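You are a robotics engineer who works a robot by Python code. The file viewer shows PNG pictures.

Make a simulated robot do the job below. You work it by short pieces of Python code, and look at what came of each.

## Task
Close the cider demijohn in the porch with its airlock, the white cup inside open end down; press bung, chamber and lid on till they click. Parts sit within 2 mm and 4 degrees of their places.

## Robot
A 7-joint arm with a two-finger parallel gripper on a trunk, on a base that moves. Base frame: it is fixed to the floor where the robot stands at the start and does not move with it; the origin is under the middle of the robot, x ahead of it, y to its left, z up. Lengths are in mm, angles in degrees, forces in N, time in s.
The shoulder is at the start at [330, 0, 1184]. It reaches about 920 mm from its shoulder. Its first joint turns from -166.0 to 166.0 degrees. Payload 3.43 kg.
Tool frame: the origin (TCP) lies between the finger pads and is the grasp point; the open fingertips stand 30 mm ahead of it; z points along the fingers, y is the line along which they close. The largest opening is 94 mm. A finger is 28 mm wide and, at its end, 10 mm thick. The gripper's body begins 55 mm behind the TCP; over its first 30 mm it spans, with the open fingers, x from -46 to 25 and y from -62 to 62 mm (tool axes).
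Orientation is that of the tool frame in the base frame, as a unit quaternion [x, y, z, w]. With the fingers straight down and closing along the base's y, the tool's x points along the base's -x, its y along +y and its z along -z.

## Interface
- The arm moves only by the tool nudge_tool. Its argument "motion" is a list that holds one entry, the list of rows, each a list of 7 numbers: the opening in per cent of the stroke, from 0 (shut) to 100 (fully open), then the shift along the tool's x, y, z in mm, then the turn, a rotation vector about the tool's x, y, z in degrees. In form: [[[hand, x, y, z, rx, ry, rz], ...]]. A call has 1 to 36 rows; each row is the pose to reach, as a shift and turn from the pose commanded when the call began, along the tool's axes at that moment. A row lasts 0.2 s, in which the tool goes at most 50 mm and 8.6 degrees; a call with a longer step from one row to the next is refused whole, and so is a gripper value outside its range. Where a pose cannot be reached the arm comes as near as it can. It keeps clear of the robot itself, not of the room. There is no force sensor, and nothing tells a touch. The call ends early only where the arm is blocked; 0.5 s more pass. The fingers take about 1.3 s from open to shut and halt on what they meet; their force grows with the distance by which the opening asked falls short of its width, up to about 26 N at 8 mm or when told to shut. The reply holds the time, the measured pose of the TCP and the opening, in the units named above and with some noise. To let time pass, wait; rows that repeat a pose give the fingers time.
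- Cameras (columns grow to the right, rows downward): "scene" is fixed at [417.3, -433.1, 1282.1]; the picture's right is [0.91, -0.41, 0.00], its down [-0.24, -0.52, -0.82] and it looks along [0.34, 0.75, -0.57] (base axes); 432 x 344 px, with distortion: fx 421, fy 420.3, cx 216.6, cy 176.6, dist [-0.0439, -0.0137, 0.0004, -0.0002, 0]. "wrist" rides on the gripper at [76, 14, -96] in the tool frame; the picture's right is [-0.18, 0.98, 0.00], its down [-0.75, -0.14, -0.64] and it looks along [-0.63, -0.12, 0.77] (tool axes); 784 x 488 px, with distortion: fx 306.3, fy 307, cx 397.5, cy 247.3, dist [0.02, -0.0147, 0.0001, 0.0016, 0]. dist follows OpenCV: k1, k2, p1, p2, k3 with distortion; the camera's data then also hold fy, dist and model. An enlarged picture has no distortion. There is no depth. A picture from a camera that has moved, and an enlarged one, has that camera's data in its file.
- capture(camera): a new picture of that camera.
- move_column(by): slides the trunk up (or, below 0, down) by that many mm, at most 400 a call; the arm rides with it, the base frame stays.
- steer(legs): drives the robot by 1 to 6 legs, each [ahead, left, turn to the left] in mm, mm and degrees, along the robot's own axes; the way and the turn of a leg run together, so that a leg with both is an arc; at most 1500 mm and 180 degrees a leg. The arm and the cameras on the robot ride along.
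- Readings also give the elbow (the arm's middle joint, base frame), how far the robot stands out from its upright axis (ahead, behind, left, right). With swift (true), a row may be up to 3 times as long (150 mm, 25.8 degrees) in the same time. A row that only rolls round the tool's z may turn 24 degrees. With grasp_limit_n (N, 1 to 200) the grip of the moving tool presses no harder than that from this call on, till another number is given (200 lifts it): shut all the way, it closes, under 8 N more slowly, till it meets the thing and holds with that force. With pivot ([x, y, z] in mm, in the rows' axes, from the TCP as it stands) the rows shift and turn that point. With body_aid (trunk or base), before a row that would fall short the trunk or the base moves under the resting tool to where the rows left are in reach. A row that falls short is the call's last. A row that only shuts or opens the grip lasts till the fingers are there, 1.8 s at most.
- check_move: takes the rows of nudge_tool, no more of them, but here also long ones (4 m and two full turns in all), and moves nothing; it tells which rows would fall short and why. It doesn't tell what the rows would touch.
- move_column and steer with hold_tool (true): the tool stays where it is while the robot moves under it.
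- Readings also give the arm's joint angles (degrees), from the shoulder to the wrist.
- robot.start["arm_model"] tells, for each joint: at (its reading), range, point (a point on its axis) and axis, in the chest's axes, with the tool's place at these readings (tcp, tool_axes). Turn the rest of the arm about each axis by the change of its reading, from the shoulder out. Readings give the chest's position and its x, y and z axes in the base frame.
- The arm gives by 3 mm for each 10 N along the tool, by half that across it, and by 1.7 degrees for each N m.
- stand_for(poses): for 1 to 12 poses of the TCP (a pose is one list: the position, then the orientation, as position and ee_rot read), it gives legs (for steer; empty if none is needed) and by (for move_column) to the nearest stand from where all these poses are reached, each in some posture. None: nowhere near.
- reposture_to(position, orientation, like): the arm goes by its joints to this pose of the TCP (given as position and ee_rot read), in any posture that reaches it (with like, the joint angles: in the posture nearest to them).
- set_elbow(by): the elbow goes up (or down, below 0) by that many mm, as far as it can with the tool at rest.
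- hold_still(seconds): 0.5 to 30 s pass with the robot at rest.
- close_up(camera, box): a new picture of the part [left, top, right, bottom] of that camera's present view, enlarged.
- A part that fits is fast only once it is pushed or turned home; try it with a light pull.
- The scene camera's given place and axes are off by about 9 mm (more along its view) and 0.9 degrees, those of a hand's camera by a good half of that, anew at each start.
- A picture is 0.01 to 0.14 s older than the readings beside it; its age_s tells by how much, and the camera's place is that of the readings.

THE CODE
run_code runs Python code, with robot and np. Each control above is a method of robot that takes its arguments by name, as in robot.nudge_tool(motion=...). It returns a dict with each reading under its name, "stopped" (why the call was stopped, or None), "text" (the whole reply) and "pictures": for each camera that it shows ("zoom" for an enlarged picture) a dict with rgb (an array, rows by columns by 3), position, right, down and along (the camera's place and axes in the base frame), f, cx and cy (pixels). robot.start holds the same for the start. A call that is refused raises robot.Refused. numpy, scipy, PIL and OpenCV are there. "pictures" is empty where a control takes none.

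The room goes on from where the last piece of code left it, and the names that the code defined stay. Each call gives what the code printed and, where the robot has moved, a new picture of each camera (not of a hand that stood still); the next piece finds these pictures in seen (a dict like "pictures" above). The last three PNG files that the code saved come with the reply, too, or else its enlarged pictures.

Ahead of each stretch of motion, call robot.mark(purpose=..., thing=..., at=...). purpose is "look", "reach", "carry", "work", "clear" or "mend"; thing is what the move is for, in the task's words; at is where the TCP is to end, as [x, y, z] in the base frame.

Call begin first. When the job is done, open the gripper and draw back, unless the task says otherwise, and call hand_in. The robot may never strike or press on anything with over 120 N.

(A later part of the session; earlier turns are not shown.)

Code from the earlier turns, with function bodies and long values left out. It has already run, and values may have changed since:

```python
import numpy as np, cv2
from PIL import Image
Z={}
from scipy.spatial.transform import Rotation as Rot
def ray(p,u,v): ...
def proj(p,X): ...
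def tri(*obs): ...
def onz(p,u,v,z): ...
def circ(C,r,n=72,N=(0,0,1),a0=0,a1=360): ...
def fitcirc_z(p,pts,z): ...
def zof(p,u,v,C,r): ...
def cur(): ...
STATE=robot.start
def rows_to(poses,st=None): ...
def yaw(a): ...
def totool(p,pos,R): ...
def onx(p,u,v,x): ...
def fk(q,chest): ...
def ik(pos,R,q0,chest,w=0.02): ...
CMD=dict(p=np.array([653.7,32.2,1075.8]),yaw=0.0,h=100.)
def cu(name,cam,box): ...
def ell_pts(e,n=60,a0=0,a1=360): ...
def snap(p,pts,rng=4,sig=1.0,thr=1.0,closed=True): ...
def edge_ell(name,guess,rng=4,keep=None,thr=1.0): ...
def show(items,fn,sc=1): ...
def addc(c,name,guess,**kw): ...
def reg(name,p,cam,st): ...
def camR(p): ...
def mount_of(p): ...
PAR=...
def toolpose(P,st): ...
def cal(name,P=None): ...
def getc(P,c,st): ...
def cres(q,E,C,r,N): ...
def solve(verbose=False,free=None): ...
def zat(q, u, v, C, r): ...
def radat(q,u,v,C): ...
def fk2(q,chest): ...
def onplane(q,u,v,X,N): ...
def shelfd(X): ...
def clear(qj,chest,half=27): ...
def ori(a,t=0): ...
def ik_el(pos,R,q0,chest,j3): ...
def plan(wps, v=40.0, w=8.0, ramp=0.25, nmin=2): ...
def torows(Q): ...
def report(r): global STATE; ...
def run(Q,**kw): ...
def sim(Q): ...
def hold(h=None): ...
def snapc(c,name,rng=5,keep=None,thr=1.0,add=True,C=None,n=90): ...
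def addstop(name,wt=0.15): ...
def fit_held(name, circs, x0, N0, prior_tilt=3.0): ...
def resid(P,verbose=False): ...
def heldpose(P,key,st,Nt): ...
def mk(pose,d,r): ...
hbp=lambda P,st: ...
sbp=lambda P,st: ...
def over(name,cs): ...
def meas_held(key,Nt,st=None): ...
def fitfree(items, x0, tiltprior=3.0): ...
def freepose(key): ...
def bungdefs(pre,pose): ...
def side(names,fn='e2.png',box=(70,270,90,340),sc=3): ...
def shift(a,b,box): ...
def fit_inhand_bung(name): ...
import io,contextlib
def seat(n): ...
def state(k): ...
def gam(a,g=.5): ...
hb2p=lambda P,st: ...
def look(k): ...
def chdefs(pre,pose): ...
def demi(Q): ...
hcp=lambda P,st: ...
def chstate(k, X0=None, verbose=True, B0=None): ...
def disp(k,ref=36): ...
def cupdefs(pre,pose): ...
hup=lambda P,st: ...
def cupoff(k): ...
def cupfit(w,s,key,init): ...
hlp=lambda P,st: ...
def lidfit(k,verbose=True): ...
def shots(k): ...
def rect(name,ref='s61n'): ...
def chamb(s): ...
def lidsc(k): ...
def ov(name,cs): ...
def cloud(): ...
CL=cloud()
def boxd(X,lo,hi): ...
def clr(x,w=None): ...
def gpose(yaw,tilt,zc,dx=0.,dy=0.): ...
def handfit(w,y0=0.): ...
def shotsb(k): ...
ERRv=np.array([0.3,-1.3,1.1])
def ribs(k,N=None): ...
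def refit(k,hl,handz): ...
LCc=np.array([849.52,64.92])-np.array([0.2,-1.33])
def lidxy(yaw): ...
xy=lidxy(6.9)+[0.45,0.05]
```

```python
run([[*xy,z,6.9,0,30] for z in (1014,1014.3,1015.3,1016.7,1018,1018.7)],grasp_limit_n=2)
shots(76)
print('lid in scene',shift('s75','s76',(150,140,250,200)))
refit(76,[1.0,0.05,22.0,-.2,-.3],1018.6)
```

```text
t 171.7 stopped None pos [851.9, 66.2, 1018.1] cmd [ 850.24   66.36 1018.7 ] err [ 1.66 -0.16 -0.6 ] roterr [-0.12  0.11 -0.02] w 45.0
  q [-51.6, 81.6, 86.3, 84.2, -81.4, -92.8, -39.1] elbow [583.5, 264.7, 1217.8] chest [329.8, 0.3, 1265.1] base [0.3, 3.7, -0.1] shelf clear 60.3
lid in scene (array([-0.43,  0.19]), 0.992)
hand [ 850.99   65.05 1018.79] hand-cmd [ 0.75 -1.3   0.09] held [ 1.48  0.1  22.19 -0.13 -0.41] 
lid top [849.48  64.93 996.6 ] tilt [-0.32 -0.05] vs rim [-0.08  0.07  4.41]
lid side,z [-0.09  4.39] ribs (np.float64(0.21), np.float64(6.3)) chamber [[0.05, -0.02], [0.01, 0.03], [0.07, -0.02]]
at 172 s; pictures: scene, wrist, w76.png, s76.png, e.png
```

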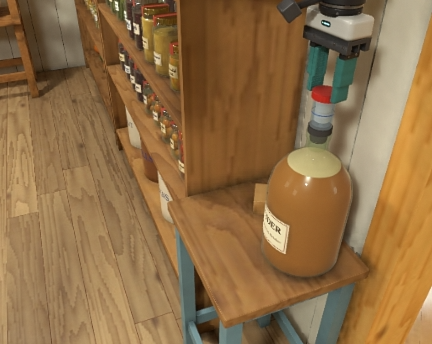

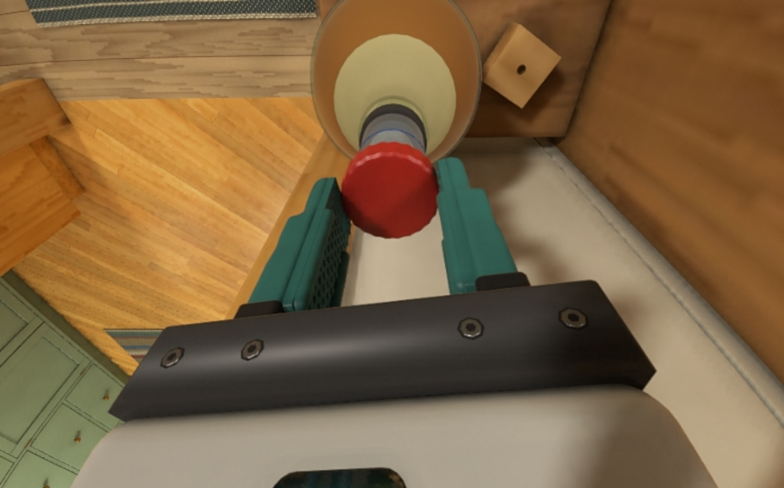

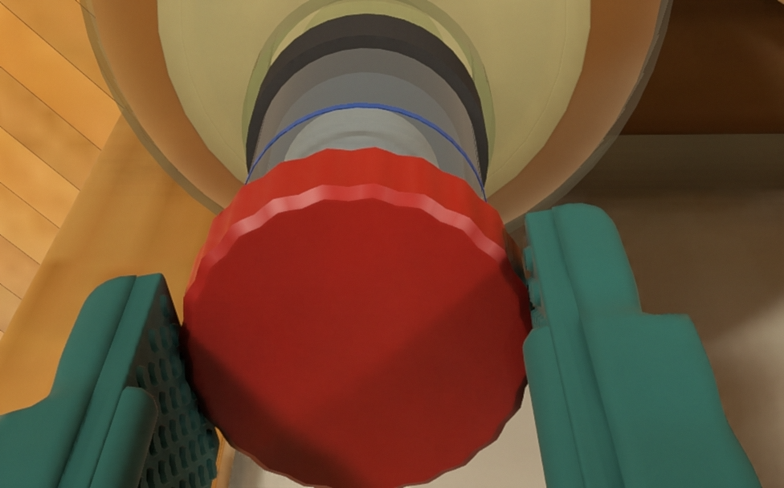

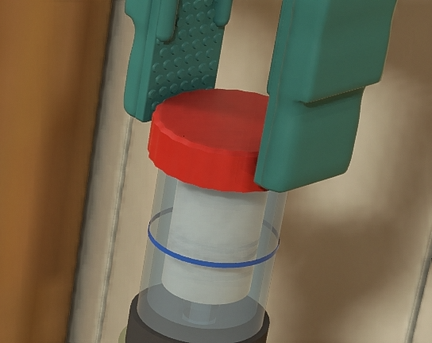

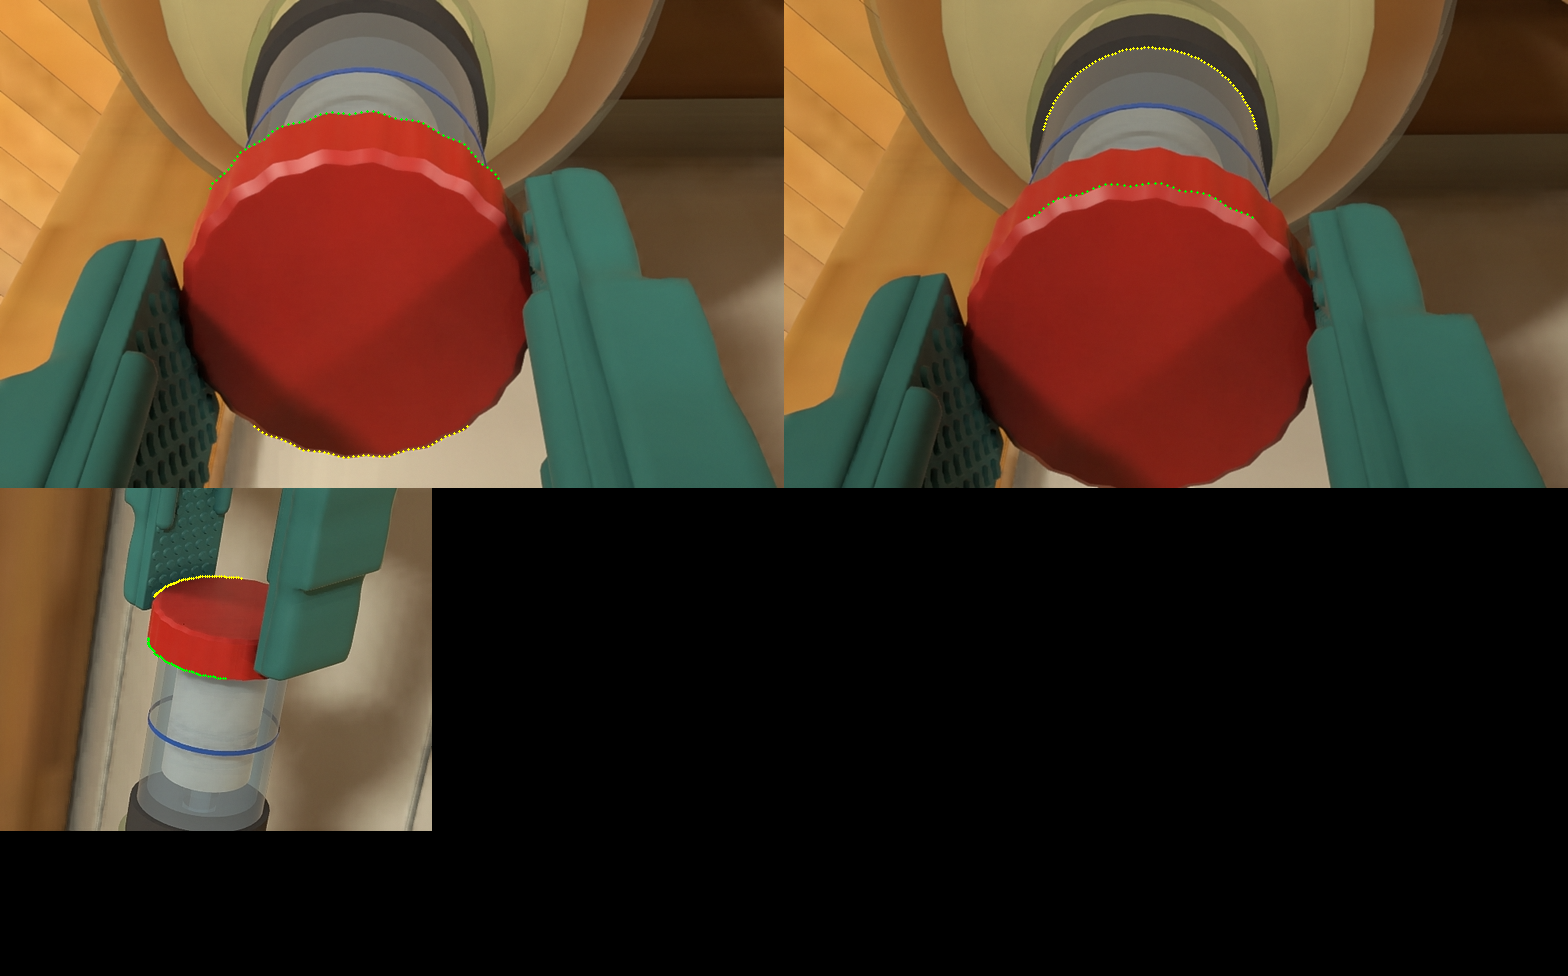

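```python
p0=CMD['p'].copy();h0=CMD['h'];CMD['h']=66.
Qp=plan([((848,66.3,1045),6.9,0,72),((815,66,1075),4,0,80),((740,66,1090),0,0,85)],v=35);CMD['h']=h0
Q=np.vstack([np.r_[p0,6.9,0,66],Qp])
m=sim(Q);cl=[clr(np.r_[x[:3]+ERRv,x[3:]]) for x in Q];print({k:min(min(c[k]) for c in cl) for k in CL})
if m>45:
    robot.mark(purpose='clear',thing='lid',at=[740,65,1090])
    run(Q,grasp_limit_n=200)
    cu('s77','scene',[285,70,361,130]);cu('s77n','scene',[284,105,356,162]);cu('s77a','scene',[265,75,375,162])
    print('lid',shift('s76','s77',(150,140,250,200)),'chamber',chamb('s77').tolist(),'plug',shift('s61n','s77n',(160,212,250,242)),'cup',shift('s54','s77',(165,275,250,310)),'glass',shift('s61n','s77n',(110,245,300,290)))
```

```text
7 rows; shelf clearance [60.4, 59.8, 58.4, 59.6, 64.7, 72.2, 75.8] end q [-63.32  85.67  81.66 108.65 -88.55 -99.28 -44.88] every row is in reach
{'lid': np.float64(8.0), 'chamber': np.float64(12.9), 'flange': np.float64(58.6), 'lip': np.float64(70.4), 'body': np.float64(86.0)}
t 173.8 stopped None pos [741.3, 66.0, 1089.4] cmd [ 740.   66. 1090.] err [ 1.3  0.  -0.6] roterr [-0.11  0.11  0.  ] w 79.5
  q [-62.7, 81.9, 78.5, 108.5, -85.9, -103.4, -44.7] elbow [532.8, 309.6, 1219.5] chest [329.7, 0.3, 1265.1] base [0.3, 3.7, -0.1] shelf clear 76.3
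lid (array([-0.08,  0.14]), 0.981) chamber [[0.04, 0.02], [0.01, 0.02], [0.01, 0.03]] plug (array([-0.,  0.]), 0.999) cup (array([1.21, 0.62]), 0.985) glass (array([ 0.02, -0.01]), 0.999)
at 174 s; pictures: scene, wrist, s77.png, s77n.png, s77a.png
```

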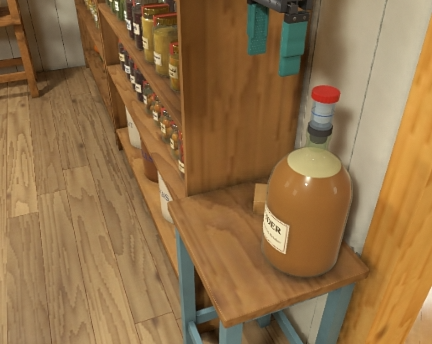

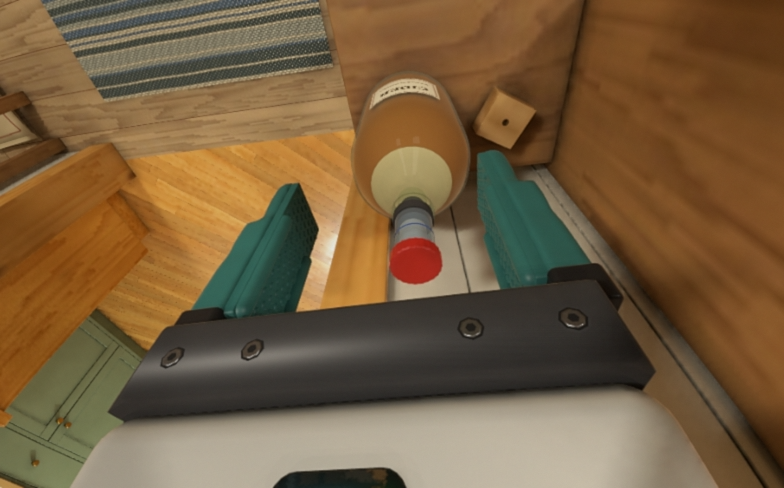

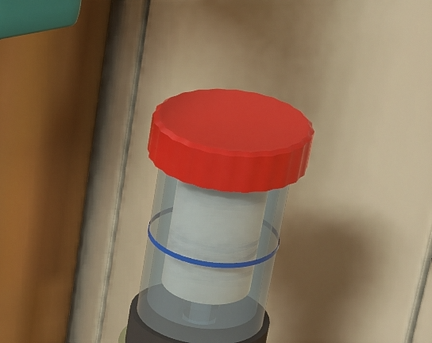

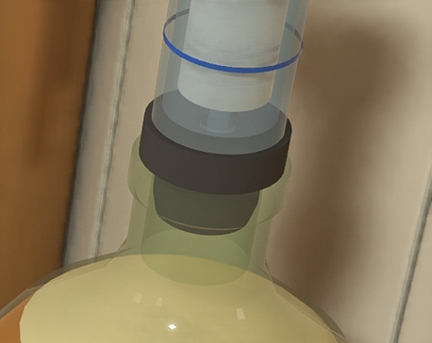

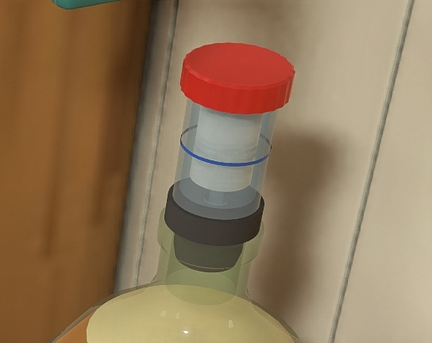

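```python
cu('w77','wrist',[350,190,480,290]);addstop('w77');dk='d%s'%STATE['time_s'];PAR[dk]=np.zeros(6)
with contextlib.redirect_stdout(io.StringIO()):
    pass
show([over('s77',['u2_t','u2_b','c2_b'])],'e.png',sc=3)
# cup's side lines against the chamber's axis, in each view
def centre_line(name,zs,r,rng):
    q=cal(name);g=cv2.GaussianBlur(cv2.cvtColor(Z[name]['rgb'],cv2.COLOR_RGB2GRAY).astype(np.float32),(0,0),0.8);out=[]
    for z in zs:
        C=np.r_[PAR['c2'][:2],z];v=C-np.array(q['position']);s=np.cross(v,[0,0,1]);s/=np.linalg.norm(s);e=[]
        for sg in(-1,1):
            t=np.arange(-rng,rng,0.02)+sg*r;acc=0
            for dz in np.linspace(-1.5,1.5,7):
                P_=proj(q,C+[0,0,dz]+t[:,None]*s).astype(np.float32);acc=acc+cv2.remap(g,P_[:,0][None],P_[:,1][None],cv2.INTER_CUBIC)[0]
            d=np.abs(np.gradient(cv2.GaussianBlur(acc[None],(0,0),6)[0]));e.append(t[d.argmax()])
        out.append((z,round(np.mean(e),2),round((e[1]-e[0])/2,2)))
    return out
print('scene cup',centre_line('s77',(950,960,972),13.3,1.8),'chamber',centre_line('s77',(950,972),19,1.2))
print('side view earlier cup',centre_line('w63',(944.5,946),13.3,1.8),'chamber',centre_line('w63',(940,945),19,1.2))
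print('wrist cup',centre_line('w77',(952,962),13.4,2.2),'chamber',centre_line('w77',(952,962),19.1,1.8))
```

```text
scene cup [(950, np.float64(-0.08), np.float64(12.94)), (960, np.float64(0.23), np.float64(13.23)), (972, np.float64(-0.09), np.float64(12.99))] chamber [(950, np.float64(-0.06), np.float64(19.0)), (972, np.float64(-0.36), np.float64(18.68))]
side view earlier cup [(944.5, np.float64(0.41), np.float64(13.25)), (946, np.float64(0.41), np.float64(13.25))] chamber [(940, np.float64(0.1), np.float64(19.82)), (945, np.float64(0.0), np.float64(19.72))]
wrist cup [(952, np.float64(0.49), np.float64(13.21)), (962, np.float64(-0.99), np.float64(14.09))] chamber [(952, np.float64(-0.86), np.float64(18.46)), (962, np.float64(-0.52), np.float64(19.02))]
at 174 s; pictures: w77.png, e.png
```

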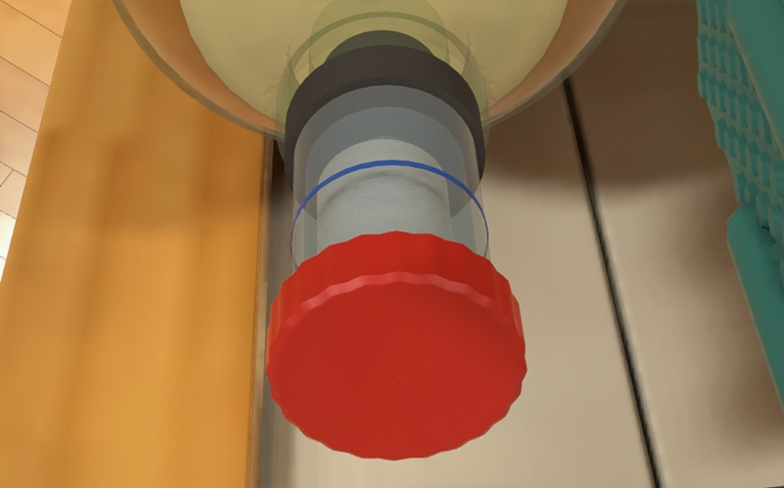

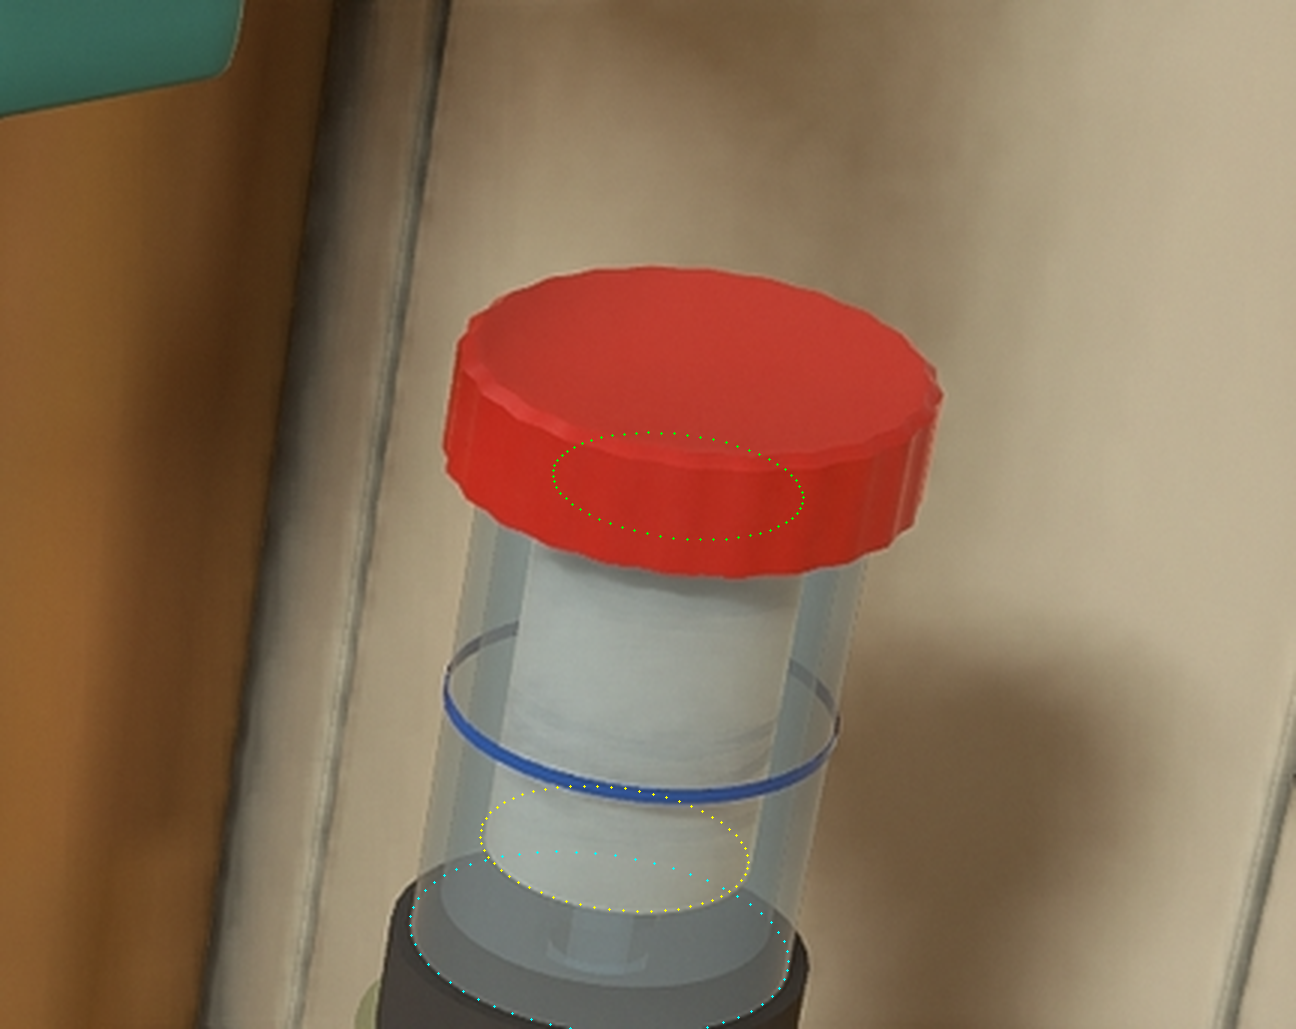

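```python
J=np.array([[2.79,-2.0],[-0.71,-1.6]])*1.0
for s in ('s54','s62','s66','s70','s72','s74','s76','s77'):
    d=shift('s62',s,(158,277,252,310))[0];print(s,np.round(d,2),'xy mm',np.round(np.linalg.solve(J,d),2))
print('u2-c2',PAR['u2'][:2]-PAR['c2'][:2])
a=Z['w77']['rgb'][120:270,270:510].astype(float);a=np.clip((a-60)*2.4,0,255).astype(np.uint8)
Image.fromarray(a).resize((1440,900),Image.BICUBIC).save('e.png')
```

```text
s54 [-1.15 -0.76] xy mm [-0.06  0.5 ]
s62 [-0.01  0.01] xy mm [-0.01 -0.  ]
s66 [ 0.06 -0.05] xy mm [0.04 0.02]
s70 [-0.14  0.04] xy mm [-0.05 -0.  ]
s72 [-0.01 -0.  ] xy mm [-0.  0.]
s74 [-0.11  0.02] xy mm [-0.04  0.  ]
s76 [ 0.04 -0.14] xy mm [0.06 0.06]
s77 [ 0.  -0.1] xy mm [0.03 0.05]
u2-c2 [-0.46 -0.44]
at 174 s; pictures: e.png
```

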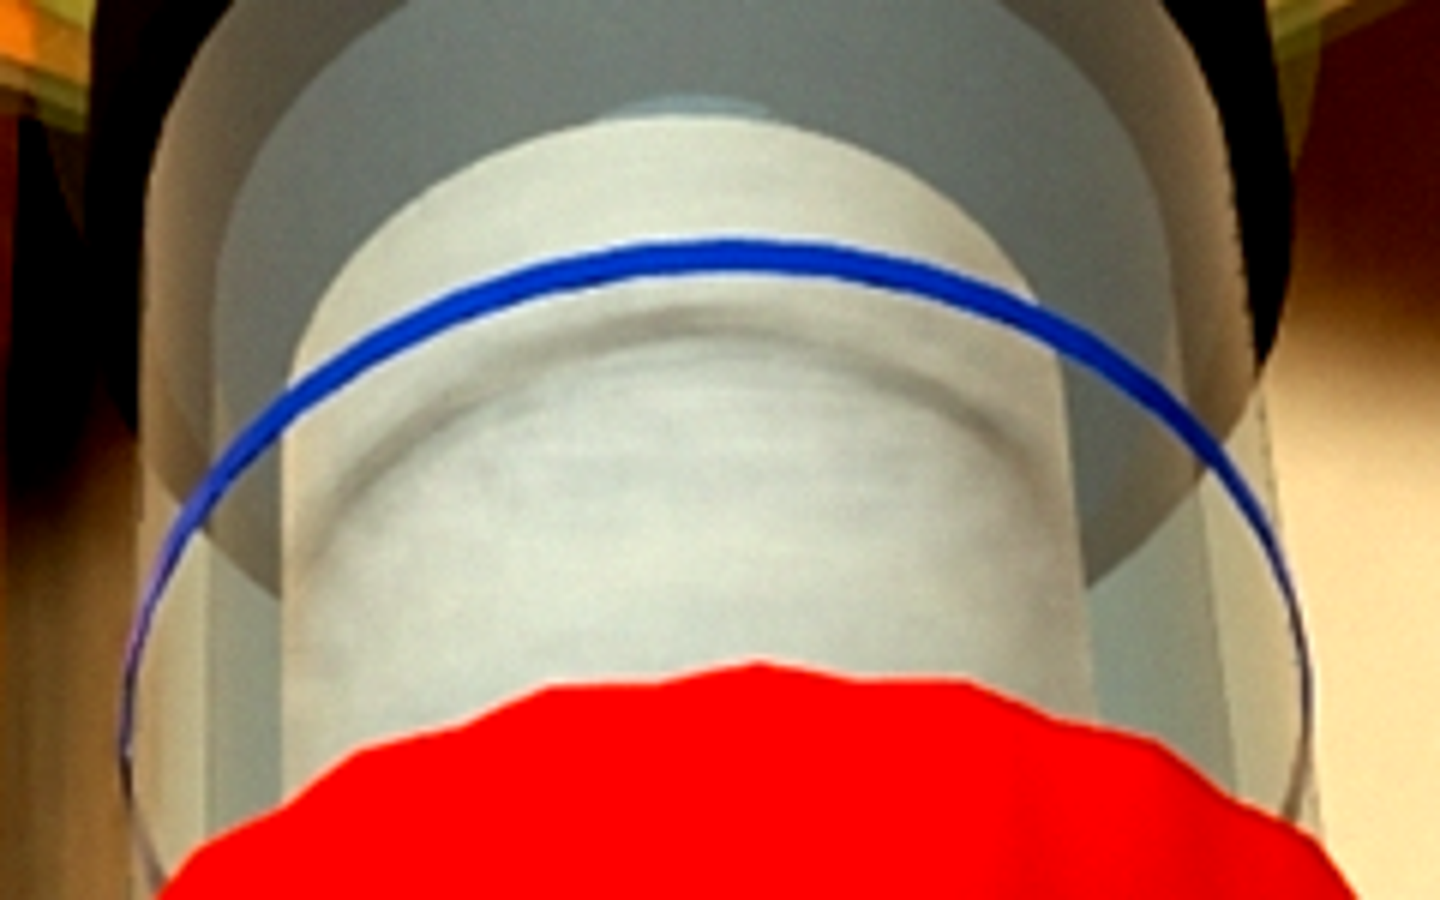

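Request:
hand_in()

```text
Handed in.
```

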